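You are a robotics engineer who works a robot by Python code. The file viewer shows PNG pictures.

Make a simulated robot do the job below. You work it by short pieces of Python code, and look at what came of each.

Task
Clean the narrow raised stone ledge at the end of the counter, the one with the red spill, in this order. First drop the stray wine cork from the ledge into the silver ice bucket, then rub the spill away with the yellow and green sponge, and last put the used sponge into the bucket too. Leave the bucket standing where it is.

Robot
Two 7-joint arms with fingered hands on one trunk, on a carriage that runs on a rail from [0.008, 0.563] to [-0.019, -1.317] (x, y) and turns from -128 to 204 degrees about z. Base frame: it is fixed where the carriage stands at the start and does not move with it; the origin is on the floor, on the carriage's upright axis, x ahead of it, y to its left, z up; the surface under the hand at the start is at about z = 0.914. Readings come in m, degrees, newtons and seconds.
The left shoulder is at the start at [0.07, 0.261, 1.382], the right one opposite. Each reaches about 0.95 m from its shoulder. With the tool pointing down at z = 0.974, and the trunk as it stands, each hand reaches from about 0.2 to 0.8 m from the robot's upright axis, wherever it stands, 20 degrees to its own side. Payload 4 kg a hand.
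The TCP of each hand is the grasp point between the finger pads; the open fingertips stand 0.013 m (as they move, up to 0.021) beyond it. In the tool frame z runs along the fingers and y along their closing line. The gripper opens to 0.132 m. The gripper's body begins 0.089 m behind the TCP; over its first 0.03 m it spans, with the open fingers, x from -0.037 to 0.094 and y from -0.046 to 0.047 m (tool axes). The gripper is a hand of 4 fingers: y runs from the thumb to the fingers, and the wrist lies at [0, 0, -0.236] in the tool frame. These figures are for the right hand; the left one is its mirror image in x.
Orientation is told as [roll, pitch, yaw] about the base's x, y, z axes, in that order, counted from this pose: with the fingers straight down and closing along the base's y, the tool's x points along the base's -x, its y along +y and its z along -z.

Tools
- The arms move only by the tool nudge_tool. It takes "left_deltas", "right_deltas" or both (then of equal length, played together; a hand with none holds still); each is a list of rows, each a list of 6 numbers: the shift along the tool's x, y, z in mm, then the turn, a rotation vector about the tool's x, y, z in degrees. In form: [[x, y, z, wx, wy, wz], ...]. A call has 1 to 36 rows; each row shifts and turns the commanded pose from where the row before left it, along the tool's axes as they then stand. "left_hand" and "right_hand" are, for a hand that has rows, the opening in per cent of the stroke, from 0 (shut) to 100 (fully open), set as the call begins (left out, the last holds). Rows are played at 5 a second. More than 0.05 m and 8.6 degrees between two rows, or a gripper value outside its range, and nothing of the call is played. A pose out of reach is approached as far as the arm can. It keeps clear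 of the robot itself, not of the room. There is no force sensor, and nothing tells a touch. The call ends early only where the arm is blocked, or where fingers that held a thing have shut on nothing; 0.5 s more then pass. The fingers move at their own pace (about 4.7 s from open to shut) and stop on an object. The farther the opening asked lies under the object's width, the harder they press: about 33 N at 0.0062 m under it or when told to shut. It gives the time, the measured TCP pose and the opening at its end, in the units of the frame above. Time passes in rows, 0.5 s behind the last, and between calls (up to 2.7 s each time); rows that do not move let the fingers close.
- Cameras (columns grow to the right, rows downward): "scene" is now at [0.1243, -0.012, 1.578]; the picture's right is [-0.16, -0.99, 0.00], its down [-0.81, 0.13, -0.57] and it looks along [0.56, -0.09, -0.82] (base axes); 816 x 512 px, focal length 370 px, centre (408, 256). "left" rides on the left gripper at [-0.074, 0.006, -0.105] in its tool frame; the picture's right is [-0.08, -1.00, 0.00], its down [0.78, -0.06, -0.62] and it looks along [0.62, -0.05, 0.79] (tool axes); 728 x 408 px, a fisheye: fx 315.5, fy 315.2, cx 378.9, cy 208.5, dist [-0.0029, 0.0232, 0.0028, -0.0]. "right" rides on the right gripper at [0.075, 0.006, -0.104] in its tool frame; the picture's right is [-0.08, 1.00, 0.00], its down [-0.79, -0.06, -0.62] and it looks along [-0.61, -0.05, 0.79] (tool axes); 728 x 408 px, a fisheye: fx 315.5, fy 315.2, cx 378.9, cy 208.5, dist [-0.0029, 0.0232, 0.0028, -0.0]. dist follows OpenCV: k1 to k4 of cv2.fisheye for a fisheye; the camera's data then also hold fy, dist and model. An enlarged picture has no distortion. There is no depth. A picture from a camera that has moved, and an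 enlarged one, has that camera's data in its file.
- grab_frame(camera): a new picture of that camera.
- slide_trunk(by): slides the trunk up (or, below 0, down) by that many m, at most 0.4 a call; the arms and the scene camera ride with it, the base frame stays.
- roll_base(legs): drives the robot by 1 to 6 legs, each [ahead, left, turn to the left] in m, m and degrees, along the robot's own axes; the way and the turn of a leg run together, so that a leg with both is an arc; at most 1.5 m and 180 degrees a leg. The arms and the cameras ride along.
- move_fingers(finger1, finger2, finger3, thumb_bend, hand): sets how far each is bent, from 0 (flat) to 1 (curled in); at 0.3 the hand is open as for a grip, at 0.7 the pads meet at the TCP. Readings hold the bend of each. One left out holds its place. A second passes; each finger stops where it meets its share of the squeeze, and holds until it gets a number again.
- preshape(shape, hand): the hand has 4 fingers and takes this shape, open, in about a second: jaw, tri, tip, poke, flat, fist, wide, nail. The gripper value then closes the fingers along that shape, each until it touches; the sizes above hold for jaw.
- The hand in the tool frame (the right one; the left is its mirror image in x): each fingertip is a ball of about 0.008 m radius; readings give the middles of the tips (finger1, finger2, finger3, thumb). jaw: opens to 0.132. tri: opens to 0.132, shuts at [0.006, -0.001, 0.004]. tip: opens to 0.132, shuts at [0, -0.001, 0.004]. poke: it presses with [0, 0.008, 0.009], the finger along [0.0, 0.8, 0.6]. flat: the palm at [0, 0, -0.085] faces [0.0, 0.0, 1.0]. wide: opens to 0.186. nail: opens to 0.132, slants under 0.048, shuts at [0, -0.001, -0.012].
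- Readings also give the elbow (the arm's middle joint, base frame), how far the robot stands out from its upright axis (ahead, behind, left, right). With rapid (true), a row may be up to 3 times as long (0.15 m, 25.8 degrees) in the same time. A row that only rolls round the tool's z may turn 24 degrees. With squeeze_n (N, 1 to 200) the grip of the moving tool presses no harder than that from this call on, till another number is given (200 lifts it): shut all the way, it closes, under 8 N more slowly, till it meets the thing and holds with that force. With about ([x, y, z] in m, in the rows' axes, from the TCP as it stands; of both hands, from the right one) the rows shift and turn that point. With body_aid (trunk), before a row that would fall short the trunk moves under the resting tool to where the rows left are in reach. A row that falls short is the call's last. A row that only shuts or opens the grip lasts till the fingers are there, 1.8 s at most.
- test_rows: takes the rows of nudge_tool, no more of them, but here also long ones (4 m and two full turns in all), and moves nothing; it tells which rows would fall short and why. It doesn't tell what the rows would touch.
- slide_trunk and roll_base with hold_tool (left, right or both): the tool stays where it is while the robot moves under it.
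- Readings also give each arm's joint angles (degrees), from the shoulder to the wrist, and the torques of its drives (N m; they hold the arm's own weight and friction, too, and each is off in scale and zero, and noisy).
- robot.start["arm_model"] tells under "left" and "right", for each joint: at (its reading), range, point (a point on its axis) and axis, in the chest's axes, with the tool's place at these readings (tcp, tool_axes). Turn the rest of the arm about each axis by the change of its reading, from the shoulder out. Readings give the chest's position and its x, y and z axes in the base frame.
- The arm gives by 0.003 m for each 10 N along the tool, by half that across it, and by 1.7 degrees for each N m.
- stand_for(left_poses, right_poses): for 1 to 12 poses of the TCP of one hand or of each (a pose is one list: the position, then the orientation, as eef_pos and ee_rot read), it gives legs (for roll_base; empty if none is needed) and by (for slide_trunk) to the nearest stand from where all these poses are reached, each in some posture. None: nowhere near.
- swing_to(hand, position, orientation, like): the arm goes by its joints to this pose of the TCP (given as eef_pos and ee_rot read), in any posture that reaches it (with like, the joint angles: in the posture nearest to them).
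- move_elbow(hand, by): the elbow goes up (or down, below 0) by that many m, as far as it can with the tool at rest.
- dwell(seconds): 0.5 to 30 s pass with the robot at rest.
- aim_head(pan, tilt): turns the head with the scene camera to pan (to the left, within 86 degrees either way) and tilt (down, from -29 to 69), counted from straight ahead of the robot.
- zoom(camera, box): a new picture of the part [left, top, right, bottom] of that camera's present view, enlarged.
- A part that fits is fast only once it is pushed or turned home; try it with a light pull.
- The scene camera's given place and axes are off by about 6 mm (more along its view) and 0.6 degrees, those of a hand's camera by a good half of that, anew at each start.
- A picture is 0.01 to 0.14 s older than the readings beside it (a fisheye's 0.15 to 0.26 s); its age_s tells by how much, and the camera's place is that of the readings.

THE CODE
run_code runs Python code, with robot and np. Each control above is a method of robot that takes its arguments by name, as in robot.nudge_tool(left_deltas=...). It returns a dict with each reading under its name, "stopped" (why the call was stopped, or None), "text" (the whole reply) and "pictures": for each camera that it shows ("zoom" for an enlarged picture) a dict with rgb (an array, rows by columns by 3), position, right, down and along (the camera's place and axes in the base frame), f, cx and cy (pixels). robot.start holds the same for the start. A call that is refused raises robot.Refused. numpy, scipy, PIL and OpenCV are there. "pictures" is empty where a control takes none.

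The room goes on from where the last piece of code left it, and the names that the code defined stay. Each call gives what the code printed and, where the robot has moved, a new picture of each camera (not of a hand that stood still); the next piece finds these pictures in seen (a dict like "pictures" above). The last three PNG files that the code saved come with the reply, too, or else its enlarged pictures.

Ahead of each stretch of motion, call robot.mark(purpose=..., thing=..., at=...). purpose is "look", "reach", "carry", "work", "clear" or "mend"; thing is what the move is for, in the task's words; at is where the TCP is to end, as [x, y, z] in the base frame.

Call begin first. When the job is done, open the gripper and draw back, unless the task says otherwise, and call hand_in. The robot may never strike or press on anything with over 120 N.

Request:
begin()

```text
The code runs in /workdir/runs/start0.
time: 0.0
left_eef_pos: [0.62, 0.22, 1.3325]
left_ee_rot: [0.0, 0.0, 0.0]
left_width: 0.1317
left_shape: jaw
left_bend: [0.3, 0.3, 0.3, 0.3]
left_fingertips: [[-0.0235, 0.0743, 0.0047], [-0.0001, 0.0744, 0.0055], [0.0232, 0.0745, 0.0051], [-0.0005, -0.0768, 0.0039]]
left_joint angles: [110.7, 32.8, -95.6, 68.2, -75.9, 101.7, -54.0]
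left_joint torques: [21.25, -0.4, 8.9, -3.54, 0.8, -0.13, 0.02]
left_elbow: [0.3802, 0.4357, 1.4975]
right_eef_pos: [0.3621, -0.1923, 1.3963]
right_ee_rot: [0.0, 0.0, 0.0]
right_width: 0.1318
right_shape: jaw
right_bend: [0.3, 0.3, 0.3, 0.3]
right_fingertips: [[0.0224, 0.0745, 0.0053], [-0.0001, 0.0743, 0.0045], [-0.0237, 0.0738, 0.0057], [0.0003, -0.0752, 0.0039]]
right_joint angles: [-11.2, 146.7, 33.9, 117.6, -35.0, 75.2, 133.6]
right_joint torques: [9.93, 3.85, 4.68, -7.09, 0.92, 0.06, 0.08]
right_elbow: [0.16, -0.4495, 1.6913]
trunk travel left (down, up): [-0.859, 0.081]
robot x, y, heading: [-0.0009, 0.0025, -0.0]
stands out: [0.721, 0.218, 0.775, 1.529]
chest position: [-0.0, -0.0002, 1.3823]
chest axes: [[1.0, 0.0, 0.0], [0.0, 1.0, 0.0], [0.0, 0.0, 1.0]]
head pan, tilt: [-9.1, 55.2]
at 0 s; pictures: scene, right, left
```

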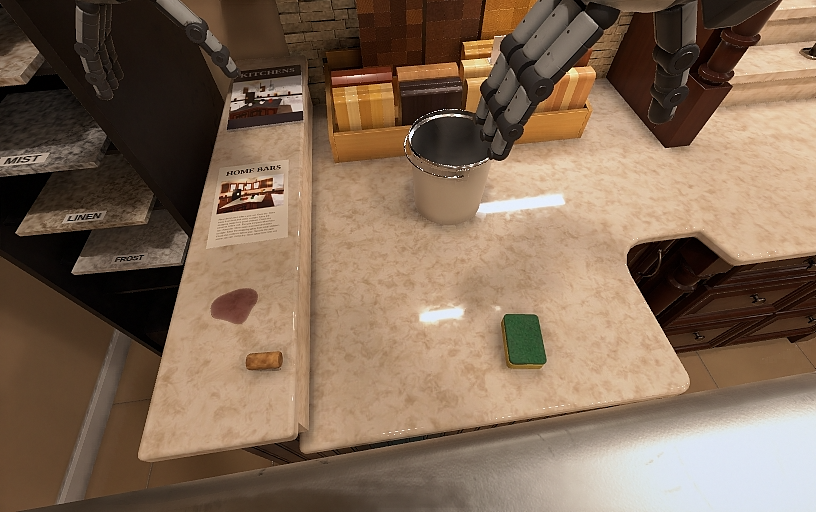

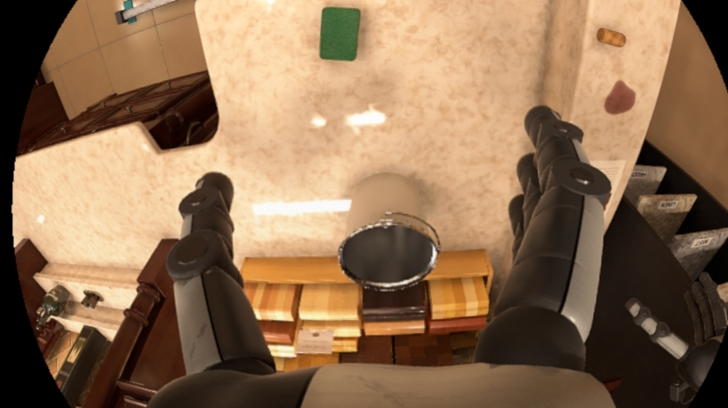

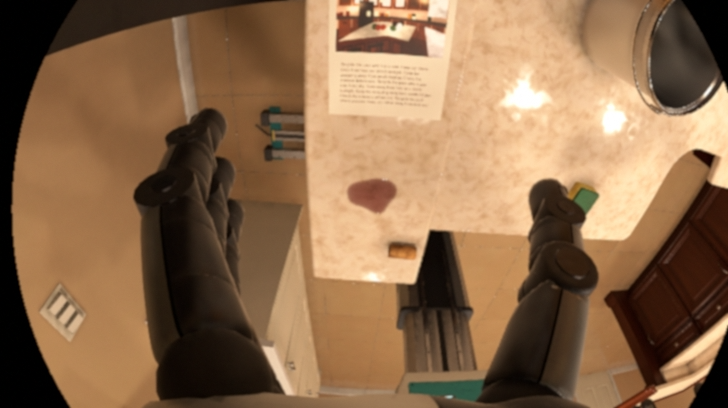

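```python
import numpy as np, json
s=robot.start
print(s.keys())
for k,p in s['pictures'].items():
    print(k,{a:(b if a!='rgb' else b.shape) for a,b in p.items()})
print(json.dumps(s['arm_model'],default=str))
Z={}
Z['cork']=robot.zoom(camera='scene',box=[190,270,330,390])
Z['sponge']=robot.zoom(camera='scene',box=[460,295,590,390])
Z['bucket']=robot.zoom(camera='scene',box=[370,90,540,240])
```

```text
dict_keys(['stopped', 'text', 'time', 'left_eef_pos', 'left_ee_rot', 'left_width', 'left_shape', 'left_bend', 'left_fingertips', 'left_joint angles', 'left_joint torques', 'left_elbow', 'right_eef_pos', 'right_ee_rot', 'right_width', 'right_shape', 'right_bend', 'right_fingertips', 'right_joint angles', 'right_joint torques', 'right_elbow', 'trunk travel left (down, up)', 'robot x, y, heading', 'stands out', 'chest position', 'chest axes', 'head pan, tilt', 'pictures', 'arm_model'])
scene {'position': array([ 0.1243, -0.012 ,  1.578 ]), 'right': array([-0.1589, -0.9873,  0.    ]), 'down': array([-0.8107,  0.1304, -0.5708]), 'along': array([ 0.5635, -0.0907, -0.8211]), 'f': 370.3, 'cx': 408.0, 'cy': 256.0, 'age_s': 0.086, 'rgb': (512, 816, 3)}
right {'position': array([ 0.286 , -0.1853,  1.501 ]), 'right': array([0.0769, 0.997 , 0.    ]), 'down': array([ 0.7848, -0.0606,  0.6168]), 'along': array([ 0.6149, -0.0475, -0.7871]), 'f': 315.5, 'cx': 378.9, 'cy': 208.5, 'fy': 315.2, 'dist': array([-0.0029,  0.0232,  0.0028, -0.    ]), 'model': 'fisheye', 'age_s': 0.192, 'rgb': (408, 728, 3)}
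left {'position': array([0.6959, 0.2254, 1.4369]), 'right': array([ 7.860e-02, -9.969e-01, -5.000e-04]), 'down': array([-0.7842, -0.0622,  0.6173]), 'along': array([-0.6155, -0.0482, -0.7867]), 'f': 315.5, 'cx': 378.9, 'cy': 208.5, 'fy': 315.2, 'dist': array([-0.0029,  0.0232,  0.0028, -0.    ]), 'model': 'fisheye', 'age_s': 0.219, 'rgb': (408, 728, 3)}
{"left": {"at": [110.65, 32.79, -95.57, 68.15, -75.9, 101.69, -54.01], "range": [[-66.0, 170.0], [-23.0, 147.0], [-147.0, 147.0], [2.0, 144.0], [-164.0, 164.0], [-115.0, 115.0], [-172.0, 172.0]], "point": [[0.07, 0.1879, 0.0], [0.07, 0.261, 0.0], [0.1579, 0.3215, 0.0331], [0.38, 0.4366, 0.1136], [0.4804, 0.4013, 0.1424], [0.6205, 0.2196, 0.1879], [0.6204, 0.2196, 0.1329]], "axis": [[0.0, -1.0, 0.0], [-0.3527, 0.0, 0.9357], [-0.7867, -0.5415, -0.2965], [0.3018, 0.0817, -0.9499], [-0.7927, 0.5751, -0.2024], [0.5873, 0.8094, -0.0003], [0.0003, 0.0002, 1.0]], "slides": [false, false, false, false, false, false, false], "tcp": [0.6204, 0.2196, -0.0484], "tool_axes": [[-1.0, -0.0004, 0.0003], [-0.0004, 1.0, -0.0002], [-0.0003, -0.0002, -1.0]]}, "right": {"at": [-11.16, 146.68, 33.86, 117.55, -35.03, 75.19, 133.58], "range": [[-66.0, 170.0], [-23.0, 147.0], [-147.0, 147.0], [2.0, 144.0], [-164.0, 164.0], [-115.0, 115.0], [-172.0, 172.0]], "point": [[0.07, -0.188, 0.0], [0.07, -0.2611, 0.0], [0.0881, -0.3225, 0.0916], [0.1576, -0.4512, 0.3098], [0.2488, -0.3892, 0.3076], [0.3614, -0.1925, 0.2503], [0.3614, -0.1924, 0.1953]], "axis": [[0.0, -1.0, 0.0], [-0.9811, 0.0, 0.1935], [0.1617, -0.5494, 0.8198], [-0.4583, 0.6939, 0.5554], [0.7001, 0.6668, -0.2554], [-0.6896, 0.7242, 0.0005], [-0.0001, 0.0005, -1.0]], "slides": [false, false, false, false, false, false, false], "tcp": [0.3614, -0.1923, 0.0139], "tool_axes": [[-1.0, -0.0003,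 0.0001], [-0.0003, 1.0, 0.0006], [-0.0001, 0.0005, -1.0]]}}
at 0 s; pictures: 002_zoom.png, 003_zoom.png, 004_zoom.png
```

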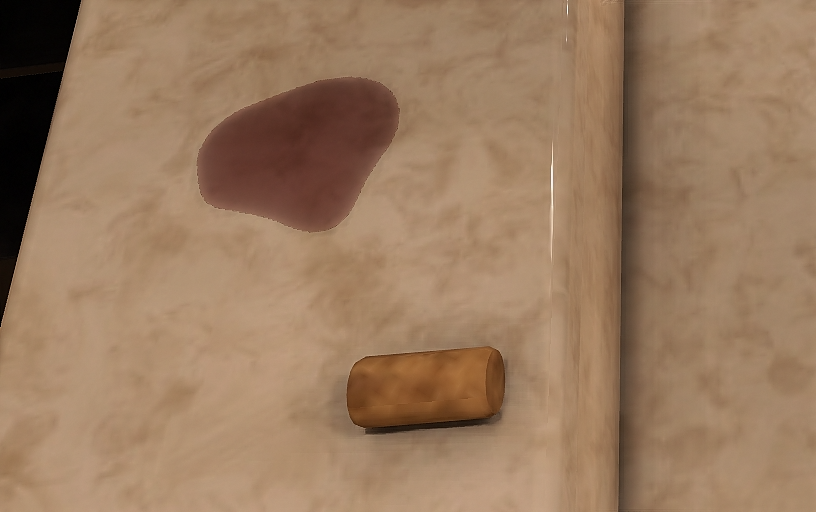

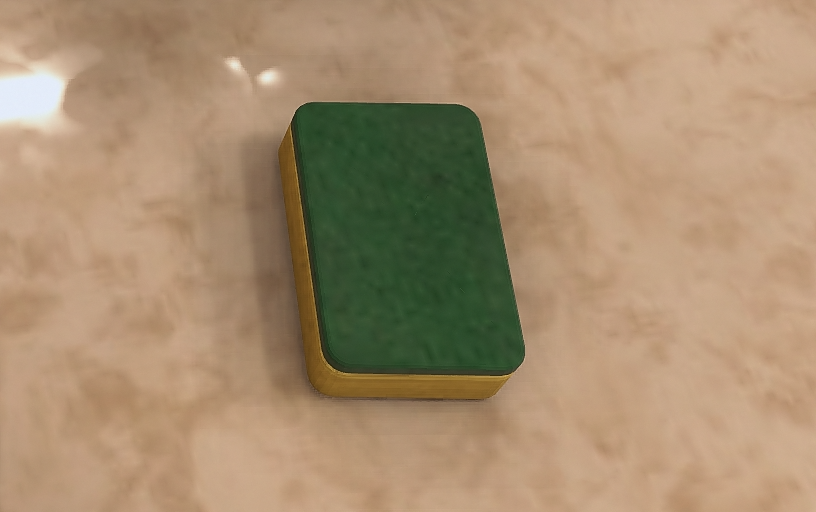

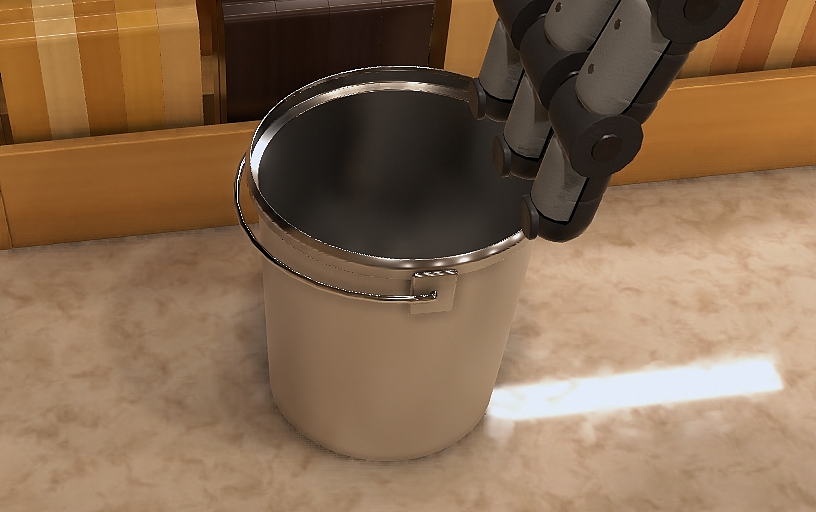

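```python
import cv2
from scipy.spatial.transform import Rotation as Rot
from PIL import Image
def cam(r): return r['pictures']['zoom'] if 'pictures' in r else r
def ray(p,u,v):
    p=cam(p)
    if p.get('model')=='fisheye':
        K=np.array([[p['f'],0,p['cx']],[0,p['fy'],p['cy']],[0,0,1]])
        x,y=cv2.fisheye.undistortPoints(np.array([[[u,v]]],float),K,np.array(p['dist'],float))[0,0]
    else:
        x=(u-p['cx'])/p['f'];y=(v-p['cy'])/p.get('fy',p['f'])
    d=np.array(p['right'])*x+np.array(p['down'])*y+np.array(p['along'])
    return np.array(p['position']),d/np.linalg.norm(d)
def onz(p,u,v,z):
    o,d=ray(p,u,v);return o+d*(z-o[2])/d[2]
def tri(*rs):
    A=np.zeros((3,3));b=np.zeros(3)
    for o,d in rs:
        M=np.eye(3)-np.outer(d,d);A+=M;b+=M@o
    x=np.linalg.solve(A,b)
    return x,[round(float(np.linalg.norm(np.cross(x-o,d))),4) for o,d in rs]
def proj(p,X):
    p=cam(p)
    q=np.array(X)-p['position'];c=np.array([q@p['right'],q@p['down'],q@p['along']])
    if p.get('model')=='fisheye':
        K=np.array([[p['f'],0,p['cx']],[0,p['fy'],p['cy']],[0,0,1]])
        return cv2.fisheye.distortPoints(np.array([[c[:2]/c[2]]]),K,np.array(p['dist'],float))[0,0]
    return np.array([p['cx']+p['f']*c[0]/c[2],p['cy']+p.get('fy',p['f'])*c[1]/c[2]])
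np.set_printoptions(precision=4,suppress=True)
Z['Lcork']=robot.zoom(camera='left',box=[300,160,460,290])
Z['Rcork']=robot.zoom(camera='right',box=[560,10,680,130])
Z['Rsponge']=robot.zoom(camera='right',box=[290,0,400,80])
for k in Z: print(k,{a:(b if a!='rgb' else b.shape) for a,b in cam(Z[k]).items()})
```

```text
cork {'position': array([ 0.1243, -0.012 ,  1.578 ]), 'right': array([-0.1589, -0.9873,  0.    ]), 'down': array([-0.8107,  0.1304, -0.5708]), 'along': array([ 0.5635, -0.0907, -0.8211]), 'f': 1580.1, 'cx': 1039.5, 'cy': -59.7, 'age_s': 0.086, 'rgb': (512, 816, 3)}
sponge {'position': array([ 0.1243, -0.012 ,  1.578 ]), 'right': array([-0.1589, -0.9873,  0.    ]), 'down': array([-0.8107,  0.1304, -0.5708]), 'along': array([ 0.5635, -0.0907, -0.8211]), 'f': 1995.9, 'cx': -222.6, 'cy': -210.2, 'age_s': 0.086, 'rgb': (512, 816, 3)}
bucket {'position': array([ 0.1243, -0.012 ,  1.578 ]), 'right': array([-0.1589, -0.9873,  0.    ]), 'down': array([-0.8107,  0.1304, -0.5708]), 'along': array([ 0.5635, -0.0907, -0.8211]), 'f': 1264.1, 'cx': 247.6, 'cy': 566.6, 'age_s': 0.086, 'rgb': (512, 816, 3)}
Lcork {'position': array([0.6959, 0.2254, 1.4369]), 'right': array([ 0.0786, -0.9969, -0.0005]), 'down': array([-0.7842, -0.0622,  0.6173]), 'along': array([-0.6155, -0.0482, -0.7867]), 'f': 1372.7, 'cx': 358.6, 'cy': 286.9, 'age_s': 0.219, 'rgb': (728, 728, 3)}
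Rcork {'position': array([ 0.286 , -0.1853,  1.501 ]), 'right': array([0.0769, 0.997 , 0.    ]), 'down': array([ 0.7848, -0.0606,  0.6168]), 'along': array([ 0.6149, -0.0475, -0.7871]), 'f': 732.3, 'cx': -484.0, 'cy': 868.5, 'age_s': 0.192, 'rgb': (728, 728, 3)}
Rsponge {'position': array([ 0.286 , -0.1853,  1.501 ]), 'right': array([0.0769, 0.997 , 0.    ]), 'down': array([ 0.7848, -0.0606,  0.6168]), 'along': array([ 0.6149, -0.0475, -0.7871]), 'f': 1737.2, 'cx': 591.3, 'cy': 1433.7, 'age_s': 0.192, 'rgb': (728, 728, 3)}
at 0 s; pictures: 005_zoom.png, 006_zoom.png, 007_zoom.png
```

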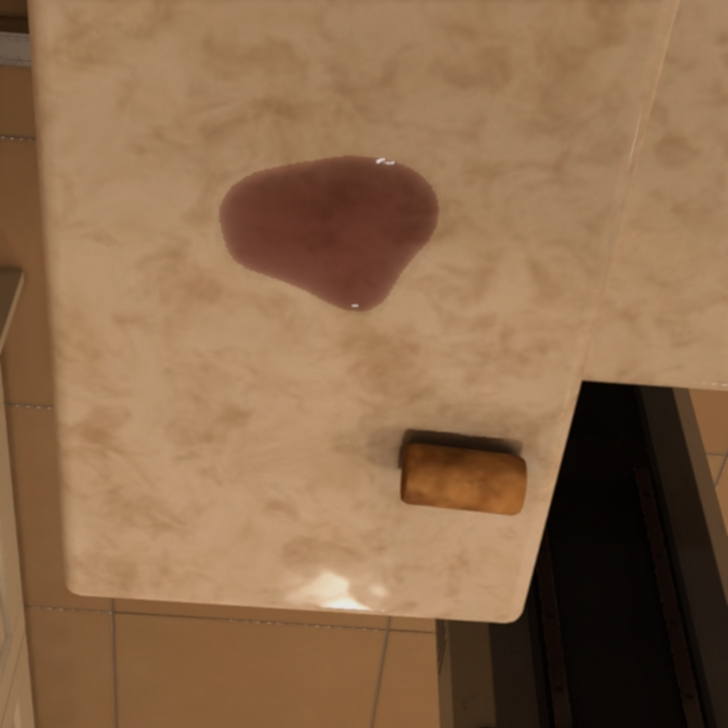

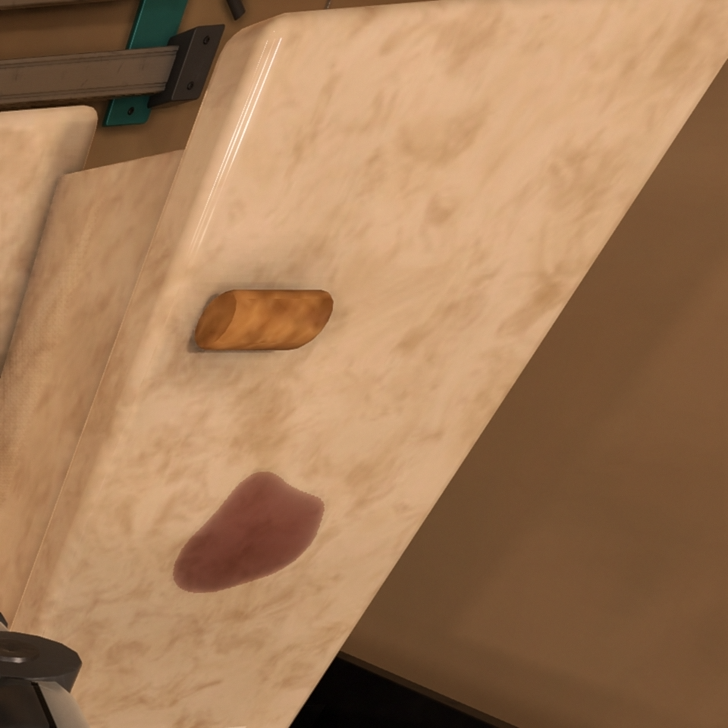

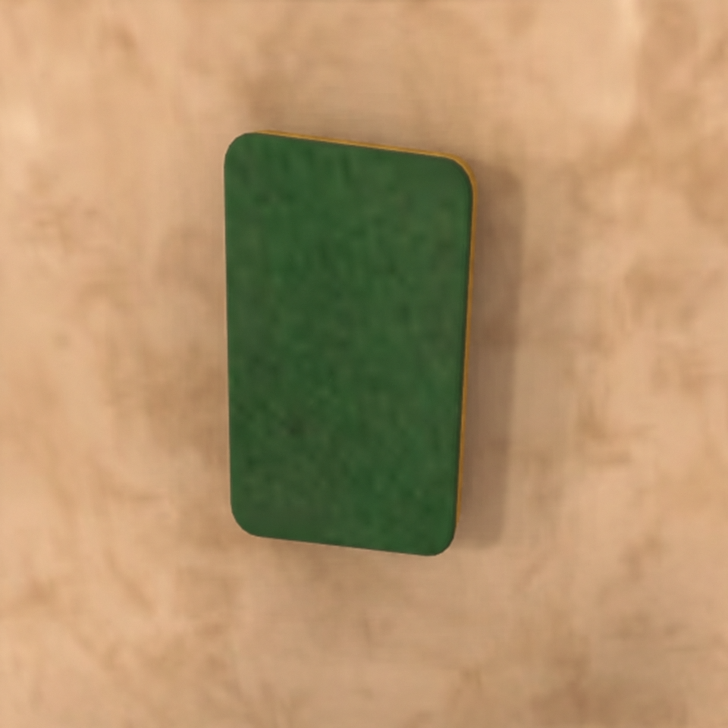

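```python
S=robot.start['pictures']
print('cork',tri(ray(Z['cork'],426,387),ray(Z['Lcork'],463,479),ray(Z['Rcork'],264,320)))
print('cork SL',tri(ray(Z['cork'],426,387),ray(Z['Lcork'],463,479)))
print('cork LR',tri(ray(Z['Rcork'],264,320),ray(Z['Lcork'],463,479)))
def spillmask(p):
    a=cam(p)['rgb'].astype(float)
    m=(a[...,1]/(a[...,0]+1)<0.66)&(a[...,2]/(a[...,1]+1)>0.76)&(a[...,0]>60)
    m=cv2.morphologyEx(m.astype(np.uint8),cv2.MORPH_CLOSE,np.ones((7,7)))
    n,l,st,c=cv2.connectedComponentsWithStats(m)
    i=1+np.argmax(st[1:,4]);return l==i,c[i],st[i]
rs=[]
for k in ['cork','Lcork','Rcork']:
    m,c,st=spillmask(Z[k]);print(k,c,st);rs.append(ray(Z[k],*c))
print('spill',tri(*rs),tri(*rs[:2]),tri(*rs[1:]))
print('spill tip',tri(ray(Z['cork'],320,232),ray(Z['Lcork'],357,310),ray(Z['Rcork'],264,472)))
print('ledge corner L',tri(ray(S['scene'],139,459),ray(Z['Lcork'],68,594)))
# sponge top corners
sc=[(296,101),(478,104),(529,372),(327,371)]
rc=[(453,558),(232,533),(224,130),(474,158)]
for a,b in zip(sc,rc): print('sponge',tri(ray(Z['sponge'],*a),ray(Z['Rsponge'],*b)))
Z['Lsponge']=robot.zoom(camera='left',box=[545,160,625,240])
Z['Lbucket']=robot.zoom(camera='left',box=[570,0,728,140])
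Z['Rbucket']=robot.zoom(camera='right',box=[320,160,460,300])
```

```text
cork (array([0.3244, 0.1572, 1.0774]), [0.0021, 0.0016, 0.0032])
cork SL (array([0.3262, 0.1567, 1.0767]), [0.0005, 0.0005])
cork LR (array([0.3231, 0.1582, 1.0761]), [0.0021, 0.0021])
cork [300.9403 150.6562] [  203    79   195   149 19066]
Lcork [301.0439 275.125 ] [269 261  56  31 456]
Rcork [290.3306 503.6366] [258 485  63  35 974]
spill (array([0.4138, 0.2158, 1.074 ]), [0.0127, 0.007, 0.0094]) (array([0.4201, 0.2147, 1.0747]), [0.0087, 0.0087]) (array([0.408 , 0.2239, 1.0668]), [0.002, 0.002])
spill tip (array([0.3926, 0.2022, 1.0648]), [0.0023, 0.0015, 0.0033])
ledge corner L (array([0.2307, 0.309 , 1.0616]), [0.0027, 0.0027])
sponge (array([ 0.3901, -0.232 ,  0.9662]), [0.0004, 0.0004])
sponge (array([ 0.3792, -0.2923,  0.966 ]), [0.0006, 0.0006])
sponge (array([ 0.2904, -0.2766,  0.963 ]), [0.0004, 0.0004])
sponge (array([ 0.3011, -0.2154,  0.9609]), [0.0007, 0.0007])
at 0 s; pictures: 008_zoom.png, 009_zoom.png, 010_zoom.png
```

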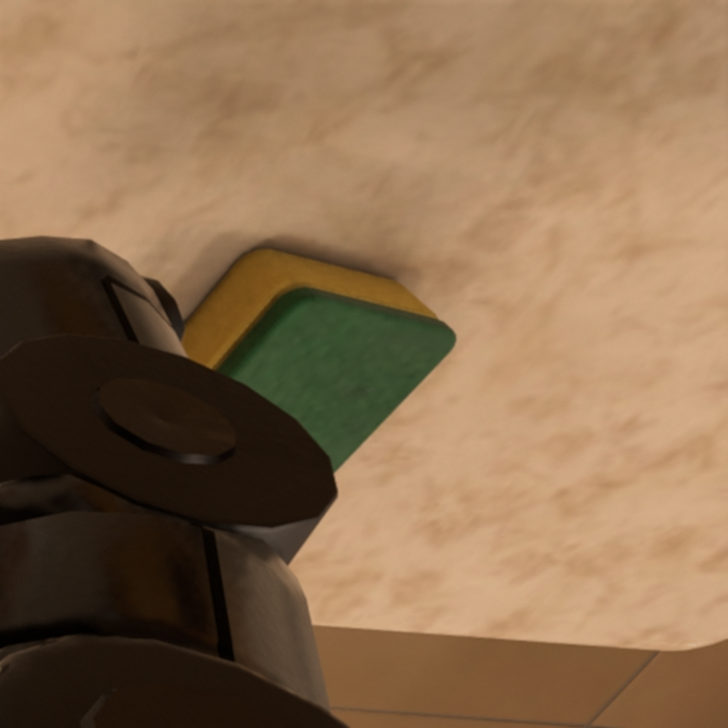

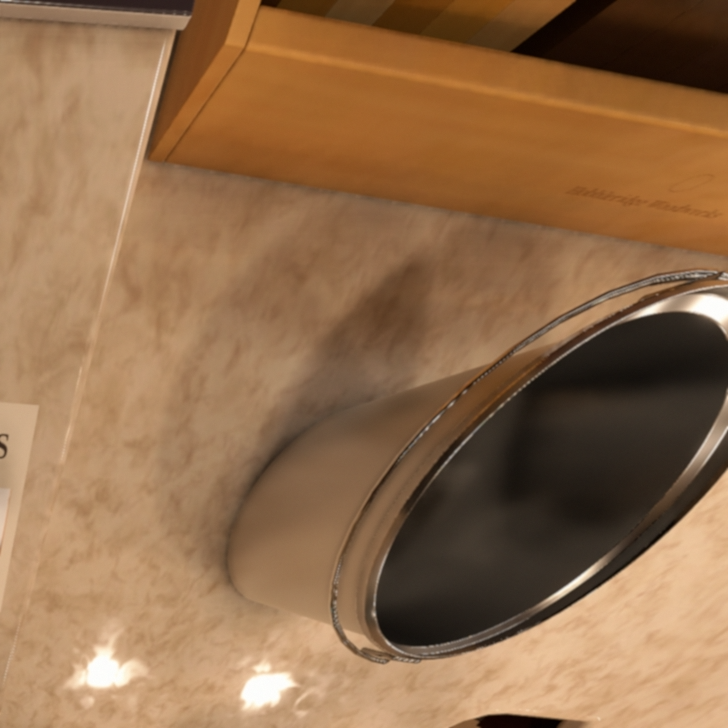

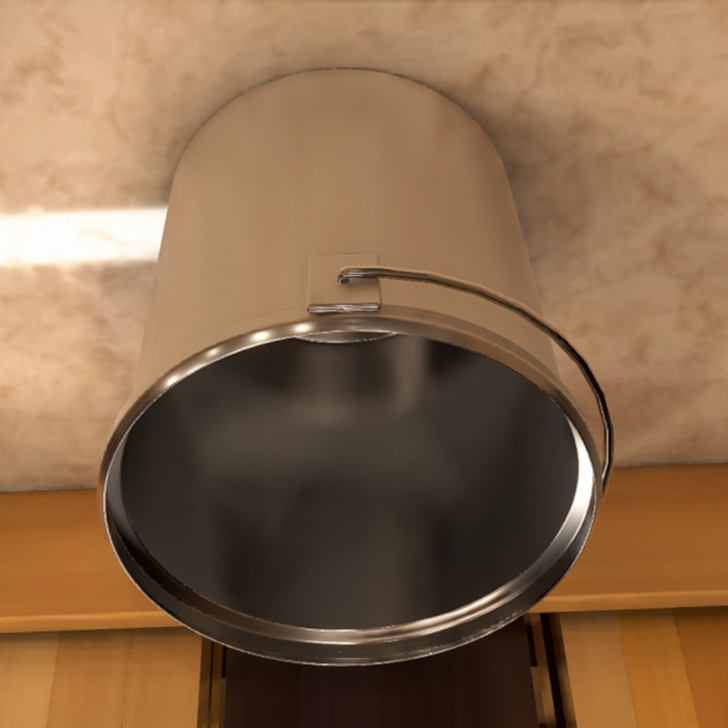

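```python
def projN(p,X):
    p=cam(p);q=X-p['position'];c=np.stack([q@p['right'],q@p['down'],q@p['along']],-1)
    n=c[...,:2]/c[...,2:]
    if p.get('model')=='fisheye':
        r=np.linalg.norm(n,axis=-1,keepdims=True)+1e-12;t=np.arctan(r);k=p['dist']
        n=n*(t*(1+k[0]*t**2+k[1]*t**4+k[2]*t**6+k[3]*t**8))/r
    return np.stack([p['cx']+p['f']*n[...,0],p['cy']+p.get('fy',p['f'])*n[...,1]],-1)
def ortho(p,c,half,res):
    n=int(round(2*half/res));g=(np.arange(n)-(n-1)/2)*res
    X=np.stack([c[0]-g[:,None]+0*g[None,:],c[1]-g[None,:]+0*g[:,None],np.full((n,n),c[2])],-1)
    uv=projN(p,X).astype(np.float32)
    return cv2.remap(cam(p)['rgb'],uv[...,0]-.5,uv[...,1]-.5,cv2.INTER_LINEAR)
def zoomat(name,p,c,half):
    P=np.array([[c[0]+a*half,c[1]+b*half,c[2]] for a in(-1,1) for b in (-1,1)])
    uv=projN(p,P);H,W=p['rgb'].shape[:2]
    b=[max(0,int(uv[:,0].min())),max(0,int(uv[:,1].min())),min(W,int(uv[:,0].max()+1)),min(H,int(uv[:,1].max()+1))]
    return cam(robot.zoom(camera=name,box=b))
pts=[(0.28,0.24,1.066),(0.36,0.26,1.066),(0.42,0.21,1.066),(0.48,0.16,1.066),(0.58,0.2,1.066),(0.32,-0.05,0.914),(0.40,-0.13,0.914),(0.52,-0.02,0.914),(0.52,-0.35,0.914),(0.62,-0.02,0.914),(0.42,-0.40,0.914),(0.30,-0.42,0.914)]
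OR={}
rows=[]
for c in pts:
    r=[]
    for nme in ['scene','left','right']:
        try:
            z=zoomat(nme,S[nme],c,0.05);o=ortho(z,c,0.05,0.0005)
        except Exception as e:
            print(c,nme,e);o=np.zeros((200,200,3),np.uint8)
        OR[c,nme]=o;r.append(o)
    rows.append(np.vstack(r))
Image.fromarray(np.hstack(rows[:6])).save('o1.png');Image.fromarray(np.hstack(rows[6:])).save('o2.png')
```

```text
at 0 s; pictures: o1.png, o2.png
```

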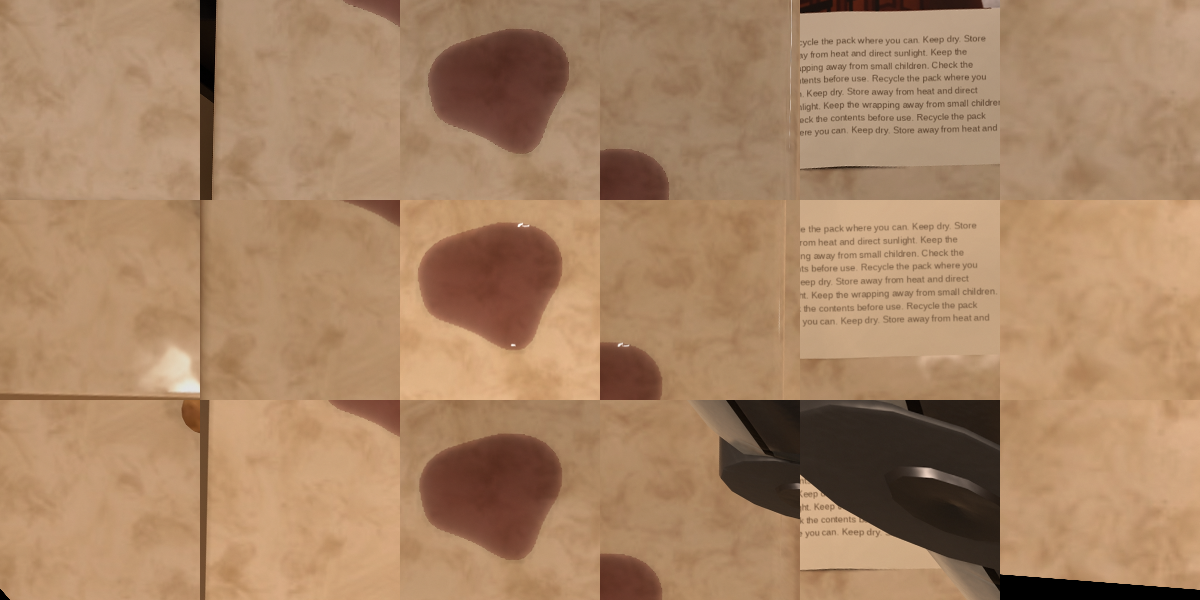

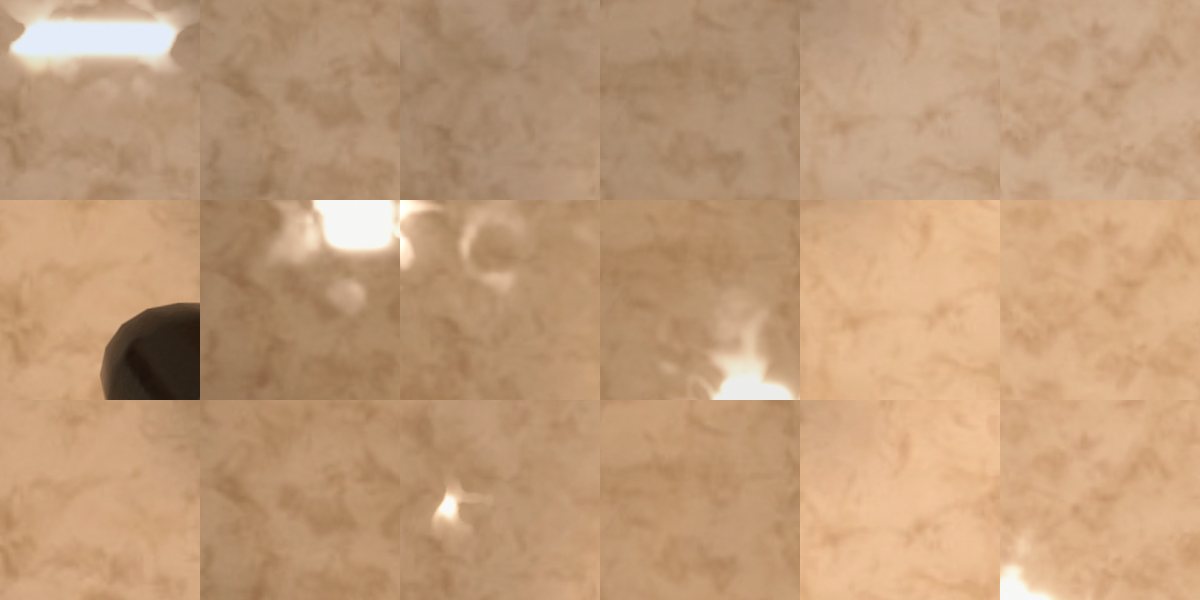

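```python
from scipy.optimize import least_squares
def hp(o):
    g=np.log(cv2.cvtColor(o,cv2.COLOR_RGB2GRAY).astype(np.float32)+5)
    return np.clip(cv2.GaussianBlur(g,(0,0),1.5)-cv2.GaussianBlur(g,(0,0),9),-.06,.06)
def match(a,b,cx,cy,h=32,s=26):
    A=hp(a)[cy-h:cy+h,cx-h:cx+h];B=hp(b)[cy-h-s:cy+h+s,cx-h-s:cx+h+s]
    r=cv2.matchTemplate(B,A,cv2.TM_CCOEFF_NORMED);_,m,_,l=cv2.minMaxLoc(r)
    x,y=l
    if not(0<x<2*s and 0<y<2*s): return 0,0,0
    dx=.5*(r[y,x-1]-r[y,x+1])/(r[y,x-1]-2*m+r[y,x+1]);dy=.5*(r[y-1,x]-r[y+1,x])/(r[y-1,x]-2*m+r[y+1,x])
    return m,x+dx-s,y+dy-s
obs=[]
for c in pts:
    if c[0]==0.58: continue
    for a,b in [('scene','left'),('scene','right'),('left','right')]:
        out=[]
        for cx,cy in [(60,60),(140,60),(60,140),(140,140)]:
            m,dx,dy=match(OR[c,a],OR[c,b],cx,cy)
            if m>0.75:
                Xa=np.array([c[0]-(cy-100)*.0005,c[1]-(cx-100)*.0005,c[2]]);Xb=Xa-np.array([dy,dx,0])*.0005
                obs.append((a,Xa,b,Xb,c[2]>1));out.append((round(-dy*.5,1),round(-dx*.5,1)))
        print(c,a,b,[(float(x),float(y)) for x,y in np.round(np.array(out,float),1)] if out else None)
names=['scene','left','right']
def hit(x,n,X,z):
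    i=names.index(n);o=S[n]['position'];d=Rot.from_rotvec(x[6*i+3:6*i+6]).apply(X-o);o=o+x[6*i:6*i+3]
    return o+d*(z-o[2])/d[2]
def res(x):
    r=[]
    for a,Xa,b,Xb,L in obs:
        z=x[18] if L else x[19]
        r+=list((hit(x,a,Xa,z)-hit(x,b,Xb,z))[:2]/.0004)
    r+=list(x[0:3]/.005)+list(x[3:6]/np.radians(.4))
    for i in(1,2): r+=list(x[6*i:6*i+3]/.0028)+list(x[6*i+3:6*i+6]/np.radians(.25))
    r.append((x[19]-.914)/.003)
    return np.array(r)
x0=np.zeros(20);x0[18:]=1.066,.914
F=least_squares(res,x0,loss='soft_l1',x_scale=.001);x=F.x
print(x[:18].reshape(3,6),x[18:],np.std(F.fun[:-19]));print(np.sqrt(np.diag(np.linalg.inv(F.jac.T@F.jac))))
BA=x.copy()
```

```text
(0.28, 0.24, 1.066) scene left [(0.4, 3.9), (0.2, 3.0), (-0.3, 3.5)]
(0.28, 0.24, 1.066) scene right [(-3.8, 4.2), (-4.0, 3.8), (-4.1, 4.2), (-4.4, 3.8)]
(0.28, 0.24, 1.066) left right [(-4.1, 0.4), (-4.1, 0.8), (-3.9, 0.7)]
(0.36, 0.26, 1.066) scene left [(2.1, 6.2), (1.9, 4.5), (1.2, 5.2), (0.9, 4.0)]
(0.36, 0.26, 1.066) scene right [(-2.6, 5.3), (-2.9, 4.3), (-3.2, 4.7), (-3.4, 4.2)]
(0.36, 0.26, 1.066) left right [(-4.7, -0.5), (-4.8, -0.1), (-4.4, -0.0), (-4.4, 0.2)]
(0.42, 0.21, 1.066) scene left [(2.9, 4.9), (2.5, 3.4), (2.0, 4.2), (1.7, 3.5)]
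(0.42, 0.21, 1.066) scene right [(-2.4, 4.5), (-2.6, 3.7), (-2.9, 3.9), (-3.1, 3.6)]
(0.42, 0.21, 1.066) left right [(-5.4, -0.2), (-5.3, 0.1), (-4.9, -0.2), (-5.1, 0.3)]
(0.48, 0.16, 1.066) scene left [(4.1, 4.3), (3.9, 3.3), (2.7, 3.4), (2.9, 3.0)]
(0.48, 0.16, 1.066) scene right [(-2.0, 3.6), (-2.6, 3.7), (-3.0, 3.3)]
(0.48, 0.16, 1.066) left right [(-6.0, -0.5), (-5.5, -0.1), (-6.0, 0.3)]
(0.32, -0.05, 0.914) scene left [(2.2, -0.3), (1.9, -0.9), (1.5, -0.6), (1.4, -1.2)]
(0.32, -0.05, 0.914) scene right [(-4.1, 3.7), (-4.5, 3.8)]
(0.32, -0.05, 0.914) left right [(-6.3, 4.2), (-6.5, 4.7)]
(0.4, -0.13, 0.914) scene left [(2.5, -0.9)]
(0.4, -0.13, 0.914) scene right [(-4.6, 3.7), (-4.8, 3.8)]
(0.4, -0.13, 0.914) left right [(-7.4, 4.9), (-7.3, 5.2), (-7.0, 5.0)]
(0.52, -0.02, 0.914) scene left [(4.5, 1.1)]
(0.52, -0.02, 0.914) scene right [(-2.8, 3.6), (-3.3, 3.4), (-3.2, 3.6), (-3.5, 3.5)]
(0.52, -0.02, 0.914) left right [(-7.7, 2.5)]
(0.52, -0.35, 0.914) scene left [(4.4, -4.6), (3.7, -4.1), (3.7, -4.7)]
(0.52, -0.35, 0.914) scene right [(-5.9, 4.2), (-6.1, 4.2), (-5.9, 4.4)]
(0.52, -0.35, 0.914) left right [(-10.1, 9.3), (-9.3, 8.3), (-9.5, 9.1)]
(0.62, -0.02, 0.914) scene left [(7.2, 2.2), (7.1, 1.3), (6.2, 1.6)]
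(0.62, -0.02, 0.914) scene right [(-1.9, 3.4), (-2.3, 3.2), (-2.3, 3.5), (-2.7, 3.3)]
(0.62, -0.02, 0.914) left right [(-9.2, 1.4), (-9.4, 1.8), (-8.5, 2.0)]
(0.42, -0.4, 0.914) scene left [(2.6, -5.3), (2.6, -5.8), (2.1, -5.4), (1.9, -5.9)]
(0.42, -0.4, 0.914) scene right [(-6.1, 4.8), (-6.3, 5.0), (-6.0, 4.9), (-6.3, 5.3)]
(0.42, -0.4, 0.914) left right [(-8.5, 10.0), (-8.8, 10.8), (-8.1, 10.1), (-8.3, 11.2)]
(0.3, -0.42, 0.914) scene left [(1.0, -5.8), (1.0, -6.4), (0.6, -5.8), (0.4, -6.4)]
(0.3, -0.42, 0.914) scene right [(-6.1, 5.5), (-6.2, 6.0), (-6.3, 6.1)]
(0.3, -0.42, 0.914) left right [(-7.1, 11.3), (-7.1, 12.1), (-6.6, 12.4)]
[[-0.0052 -0.0012  0.0024  0.0111 -0.0062  0.0009]
 [-0.0015 -0.0008 -0.0019  0.0077  0.001  -0.0059]
 [ 0.0048  0.0012  0.0019  0.0007 -0.      0.0023]] [1.066  0.9132] 0.34966343098583214
[0.0039 0.0024 0.0025 0.0011 0.0008 0.0035 0.003  0.0024 0.0021 0.0005
 0.0006 0.0035 0.0035 0.0024 0.0023 0.0011 0.0009 0.0035 0.0022 0.0027]
at 0 s; pictures: none, as the robot has not moved
```

```python
def Rc(p): return np.stack([p['right'],p['down'],p['along']],1)
COR={}
for i,n in enumerate(names):
    R0=Rc(S[n]);COR[n]=(R0.T@BA[6*i:6*i+3],R0.T@BA[6*i+3:6*i+6])
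def fix(p,n):
    p=dict(cam(p));R=Rc(p);t,w=COR[n]
    p['position']=p['position']+R@t;R2=R@Rot.from_rotvec(w).as_matrix()
    p['right'],p['down'],p['along']=R2.T;return p
C={k:fix(v,'left' if k[0]=='L' else 'right' if k[0]=='R' else 'scene') for k,v in Z.items()}
SC={k:fix(v,k) for k,v in S.items()}
print('cork',tri(ray(C['cork'],426,387),ray(C['Lcork'],463,479),ray(C['Rcork'],264,320)))
for k,ps in [('Lcork',[(405,443),(524,455),(402,503),(520,515),(401,474),(526,485)]),('cork',[(362,357),(492,346),(362,428),(492,417),(495,381)]),('Rcork',[(232,290),(330,290),(200,349),(292,349),(216,319)])]:
    print(k,[onz(C[k],*p,1.0775)[:2] for p in ps])
for a,b in zip(sc,rc): print('sponge',tri(ray(C['sponge'],*a),ray(C['Rsponge'],*b)))
print('sp L',tri(ray(C['sponge'],*sc[0]),ray(C['Rsponge'],*rc[0]),ray(C['Lsponge'],292,285)),tri(ray(C['sponge'],*sc[1]),ray(C['Rsponge'],*rc[1]),ray(C['Lsponge'],463,329)))
print('sponge bottom',onz(C['sponge'],313,397,.9135),onz(C['sponge'],497,400,.9135),onz(C['Lsponge'],253,245,.9135))
print('spill',[onz(C['Lcork'],*p,1.066)[:2] for p in [(220,215),(250,175),(360,155),(415,168),(438,210),(357,310),(240,265)]])
print('ledge',[onz(C['Lcork'],*p,1.066)[:2] for p in [(30,10),(68,594),(520,622),(582,380),(675,10)]])
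print('ledge S',[onz(SC['scene'],*p,1.066)[:2] for p in [(139,459),(297,436),(206,248),(287,238),(289,160),(220,167)]])
def fitc(views,z0):
    def f(x):
        return [np.linalg.norm(onz(C[k],*p,x[2])[:2]-x[:2])-x[3] for k,ps in views for p in ps]
    r=least_squares(f,[.65,-.2,z0,.08]);return r.x,np.abs(r.fun).max()
print('rim outer',fitc([('Rbucket',[(98,490),(150,600),(250,652),(350,666),(480,640),(570,570),(601,490),(350,316),(200,352),(520,365)]),('bucket',[(248,160),(300,88),(400,66),(470,76),(420,270),(320,250),(520,245)]),('Lbucket',[(365,600),(420,660),(560,612),(680,505),(460,435),(600,320)])],1.1))
print('rim inner',fitc([('Rbucket',[(122,470),(200,595),(350,630),(520,580),(579,470)]),('bucket',[(259,175),(300,115),(400,90),(465,103)]),('Lbucket',[(420,645),(560,585),(660,490),(700,315)])],1.1))
print('base',[onz(C['Rbucket'],*p,.9135)[:2] for p in [(180,160),(240,95),(340,68),(440,92),(500,155)]])
```

```text
cork (array([0.3262, 0.1622, 1.0775]), [0.0002, 0.0006, 0.0004])
Lcork [array([0.3436, 0.185 ]), array([0.341 , 0.1411]), array([0.312 , 0.1832]), array([0.3091, 0.1379]), array([0.3275, 0.185 ]), array([0.3255, 0.138 ])]
cork [array([0.3399, 0.1839]), array([0.3367, 0.1416]), array([0.3157, 0.1819]), array([0.3126, 0.1406]), array([0.3245, 0.1401])]
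Rcork [array([0.3135, 0.142 ]), array([0.3168, 0.1866]), array([0.3353, 0.1384]), array([0.3385, 0.182 ]), array([0.324 , 0.1401])]
sponge (array([ 0.3983, -0.2324,  0.9481]), [0.0005, 0.0005])
sponge (array([ 0.3877, -0.2955,  0.9456]), [0.0002, 0.0002])
sponge (array([ 0.2953, -0.2791,  0.9429]), [0.0001, 0.0001])
sponge (array([ 0.3061, -0.2153,  0.9427]), [0.0001, 0.0001])
sp L (array([ 0.4002, -0.2333,  0.9407]), [0.0021, 0.0005, 0.0016]) (array([ 0.3885, -0.2963,  0.9422]), [0.0008, 0.0003, 0.0006])
sponge bottom [ 0.307  -0.2171  0.9135] [ 0.2961 -0.2773  0.9135] [ 0.3986 -0.2344  0.9135]
spill [array([0.4315, 0.2541]), array([0.448 , 0.2447]), array([0.4584, 0.21  ]), array([0.4548, 0.1921]), array([0.4391, 0.1829]), array([0.395 , 0.2063]), array([0.4114, 0.2471])]
ledge [array([0.5013, 0.311 ]), array([0.2337, 0.3151]), array([0.2312, 0.1255]), array([0.369 , 0.1232]), array([0.5159, 0.1212])]
ledge S [array([0.2293, 0.3119]), array([0.2243, 0.1189]), array([0.5517, 0.2793]), array([0.5504, 0.1404]), array([0.7594, 0.1421]), array([0.7621, 0.2824])]
rim outer (array([ 0.7325, -0.2002,  1.098 ,  0.0949]), np.float64(0.007057208579572191))
rim inner (array([ 0.7328, -0.1989,  1.0863,  0.0869]), np.float64(0.002376190772565845))
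base [array([ 0.6956, -0.271 ]), array([ 0.6627, -0.2401]), array([ 0.6521, -0.195 ]), array([ 0.6678, -0.1515]), array([ 0.7038, -0.1249])]
at 0 s; pictures: none, as the robot has not moved
```

```python
R0=np.diag([-1.,1,-1])
def Rof(rpy): return Rot.from_euler('xyz',rpy,degrees=True).as_matrix()@R0
def rows_from(poses,start):
    p,R=start;out=[]
    for q,Q in poses:
        out.append([float(v) for v in list(R.T@(np.array(q)-p)*1000)+list(np.degrees(Rot.from_matrix(R.T@Q).as_rotvec()))]);p,R=np.array(q),Q
    return out
def pose(r,h): return np.array(r[h+'_eef_pos']),Rof(r[h+'_ee_rot'])
st=robot.start
for h in ['right','left']:
  for yaw in [86,-94]:
    ps=[([0.326,0.162,1.17],Rof([0,0,yaw])),([0.326,0.162,1.085],Rof([0,0,yaw])),([0.34,0.14,1.17],Rof([0,0,yaw])),([0.72,-0.2,1.15],Rof([0,0,yaw/2]))]
    t=robot.test_rows(**{h+'_deltas':rows_from(ps,pose(st,h))})
    print(h,yaw,t['text'])
a=robot.zoom(camera='scene',box=[450,0,730,175]);b=robot.zoom(camera='scene',box=[60,0,260,125])
```

```text
right 86 right hand would fall short: row 1, 2, 3, 4 (row 1: joint 2 at its end (1 is at the shoulder); short by 0.317 m and 64.0 degrees; another posture of the arm reaches the last pose; with body_aid the robot looks for a place from which the rows are in reach)
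right fingertips at the last pose, as now bent (base frame): [[0.652, -0.161, 1.144], [0.669, -0.146, 1.144], [0.686, -0.13, 1.144], [0.77, -0.255, 1.145]]
right -94 right hand would fall short: row 1, 2, 3, 4 (row 1: joint 2, 7 at its end (1 is at the shoulder); short by 0.345 m and 77.0 degrees; another posture of the arm reaches the last pose; with body_aid the robot looks for a place from which the rows are in reach)
right fingertips at the last pose, as now bent (base frame): [[0.758, -0.133, 1.144], [0.773, -0.149, 1.144], [0.789, -0.166, 1.144], [0.664, -0.251, 1.145]]
left 86 left hand would fall short: row 4 (row 4: joint 2 at its end (1 is at the shoulder); short by 0.098 m and 8.0 degrees; no clear posture reaches the last pose from here; with body_aid the robot looks for a place from which the rows are in reach)
left fingertips at the last pose, as now bent (base frame): [[0.687, -0.131, 1.146], [0.67, -0.146, 1.146], [0.653, -0.162, 1.146], [0.772, -0.256, 1.147]]
left -94 left hand would fall short: row 4 (row 4: joint 2 at its end (1 is at the shoulder); short by 0.095 m and 8.0 degrees; no clear posture reaches the last pose from here; with body_aid the robot looks for a place from which the rows are in reach)
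left fingertips at the last pose, as now bent (base frame): [[0.79, -0.167, 1.146], [0.775, -0.15, 1.146], [0.759, -0.133, 1.146], [0.665, -0.252, 1.147]]
at 0 s; pictures: scene, 051_zoom.png, 052_zoom.png
```

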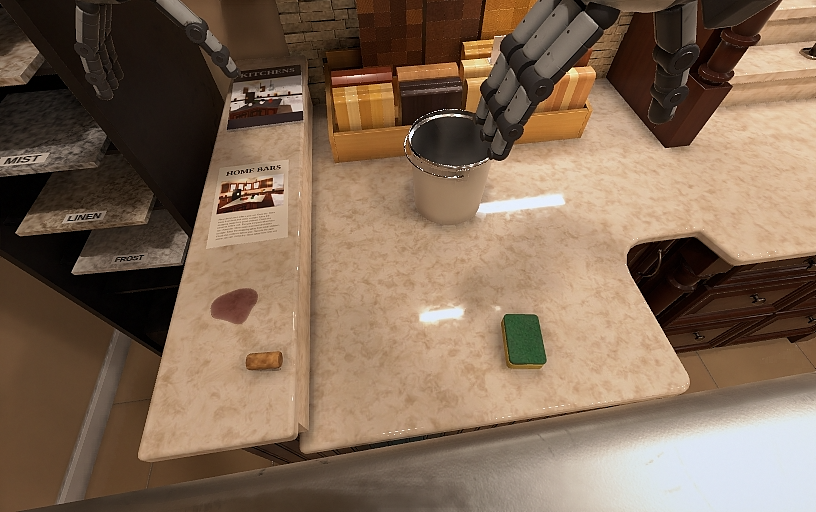

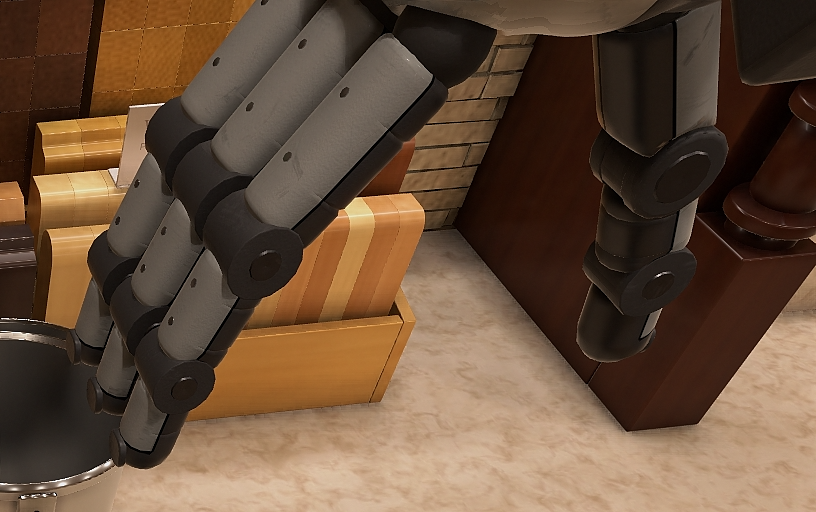

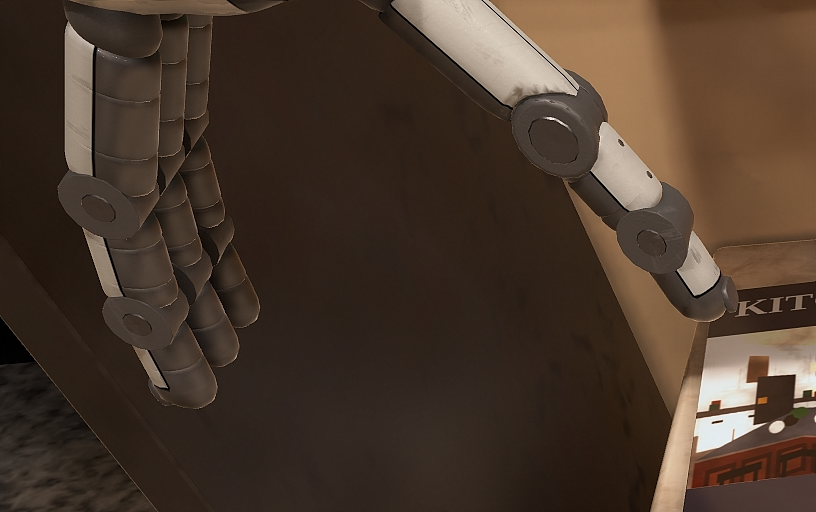

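```python
def tilt(R,az,ang):
    # lean the fingers toward azimuth az by ang
    ax=np.array([np.sin(np.radians(az)),-np.cos(np.radians(az)),0])
    return Rot.from_rotvec(ax*np.radians(ang)).as_matrix()@R
print(tilt(R0,0,30)[:,2])
for yaw,y2 in [(86,86),(86,50),(-94,-94),(-94,-125),(-4,-35)]:
  for ang in [30,40]:
    ps=[([0.326,0.162,1.17],Rof([0,0,yaw])),([0.326,0.162,1.085],Rof([0,0,yaw])),([0.34,0.14,1.17],Rof([0,0,yaw])),([0.715,-0.188,1.14],tilt(Rof([0,0,y2]),-35,ang))]
    t=robot.test_rows(left_deltas=rows_from(ps,pose(st,'left')))
    print(yaw,y2,ang,t['text'])
print(t.keys())
for y1,y2 in [(-10.3,-10),(-10.3,0),(-10.3,40),(-10.3,90)]:
    ps=[([0.347,-0.256,1.05],Rof([0,0,y1])),([0.347,-0.256,.935],Rof([0,0,y1])),([0.37,-0.2,1.15],Rof([0,0,y1])),([0.43,0.217,1.15],Rof([0,0,y2])),([0.47,0.25,1.085],Rof([0,0,y2])),([0.37,0.25,1.085],Rof([0,0,y2])),([0.43,0.2,1.16],Rof([0,0,y2])),([0.73,-0.2,1.15],Rof([0,0,0]))]
    t=robot.test_rows(right_deltas=rows_from(ps,pose(st,'right')))
    print(y1,y2,t['text'])
```

```text
[ 0.5    0.    -0.866]
86 86 30 every row is in reach
left fingertips at the last pose, as now bent (base frame): [[0.654, -0.168, 1.099], [0.651, -0.19, 1.105], [0.648, -0.212, 1.111], [0.786, -0.19, 1.17]]
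86 86 40 every row is in reach
left fingertips at the last pose, as now bent (base frame): [[0.66, -0.172, 1.088], [0.656, -0.194, 1.096], [0.653, -0.215, 1.104], [0.781, -0.186, 1.179]]
86 50 30 every row is in reach
left fingertips at the last pose, as now bent (base frame): [[0.683, -0.13, 1.1], [0.669, -0.148, 1.1], [0.654, -0.166, 1.099], [0.767, -0.233, 1.175]]
86 50 40 every row is in reach
left fingertips at the last pose, as now bent (base frame): [[0.69, -0.135, 1.091], [0.676, -0.153, 1.089], [0.661, -0.17, 1.088], [0.761, -0.229, 1.186]]
-94 -94 30 every row is in reach
left fingertips at the last pose, as now bent (base frame): [[0.782, -0.212, 1.174], [0.784, -0.19, 1.168], [0.787, -0.168, 1.162], [0.648, -0.189, 1.105]]
-94 -94 40 every row is in reach
left fingertips at the last pose, as now bent (base frame): [[0.776, -0.208, 1.185], [0.78, -0.187, 1.178], [0.784, -0.165, 1.17], [0.654, -0.193, 1.096]]
-94 -125 30 every row is in reach
left fingertips at the last pose, as now bent (base frame): [[0.757, -0.245, 1.173], [0.77, -0.227, 1.173], [0.783, -0.208, 1.173], [0.663, -0.152, 1.099]]
-94 -125 40 every row is in reach
left fingertips at the last pose, as now bent (base frame): [[0.751, -0.242, 1.184], [0.765, -0.223, 1.184], [0.778, -0.204, 1.184], [0.67, -0.156, 1.089]]
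-4 -35 30 every row is in reach
left fingertips at the last pose, as now bent (base frame): [[0.776, -0.141, 1.148], [0.76, -0.129, 1.136], [0.744, -0.118, 1.125], [0.674, -0.252, 1.137]]
-4 -35 40 every row is in reach
left fingertips at the last pose, as now bent (base frame): [[0.775, -0.14, 1.152], [0.761, -0.13, 1.137], [0.746, -0.119, 1.122], [0.674, -0.252, 1.138]]
dict_keys(['stopped', 'text', 'every row is in reach', 'left fingertips at the last pose, as now bent (base frame)', 'pictures'])
-10.3 -10 right hand would fall short: row 1, 2, 3, 4, 5, 6, 7, 8 (row 1: joint 2, 7 at its end (1 is at the shoulder); short by 0.023 m and 1.0 degrees; another posture of the arm reaches the last pose; with body_aid the robot looks for a place from which the rows are in reach)
right fingertips at the last pose, as now bent (base frame): [[0.706, -0.126, 1.144], [0.729, -0.126, 1.144], [0.752, -0.126, 1.144], [0.729, -0.275, 1.145]]
-10.3 0 right hand would fall short: row 1, 2, 3, 4, 5, 6, 7, 8 (row 1: joint 2, 7 at its end (1 is at the shoulder); short by 0.023 m and 1.0 degrees; another posture of the arm reaches the last pose; with body_aid the robot looks for a place from which the rows are in reach)
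right fingertips at the last pose, as now bent (base frame): [[0.706, -0.126, 1.144], [0.729, -0.126, 1.144], [0.752, -0.126, 1.144], [0.729, -0.275, 1.145]]
-10.3 40 right hand would fall short: row 1, 2, 3, 4, 5, 6, 7, 8 (row 1: joint 2, 7 at its end (1 is at the shoulder); short by 0.023 m and 1.0 degrees; another posture of the arm reaches the last pose; with body_aid the robot looks for a place from which the rows are in reach)
right fingertips at the last pose, as now bent (base frame): [[0.706, -0.126, 1.144], [0.729, -0.126, 1.144], [0.752, -0.126, 1.144], [0.729, -0.275, 1.145]]
-10.3 90 right hand would fall short: row 1, 2, 3, 4, 5, 6, 7, 8 (row 1: joint 2, 7 at its end (1 is at the shoulder); short by 0.023 m and 1.0 degrees; another posture of the arm reaches the last pose; with body_aid the robot looks for a place from which the rows are in reach)
right fingertips at the last pose, as now bent (base frame): [[0.706, -0.126, 1.144], [0.729, -0.126, 1.144], [0.752, -0.126, 1.144], [0.729, -0.275, 1.145]]
at 0 s; pictures: scene
```

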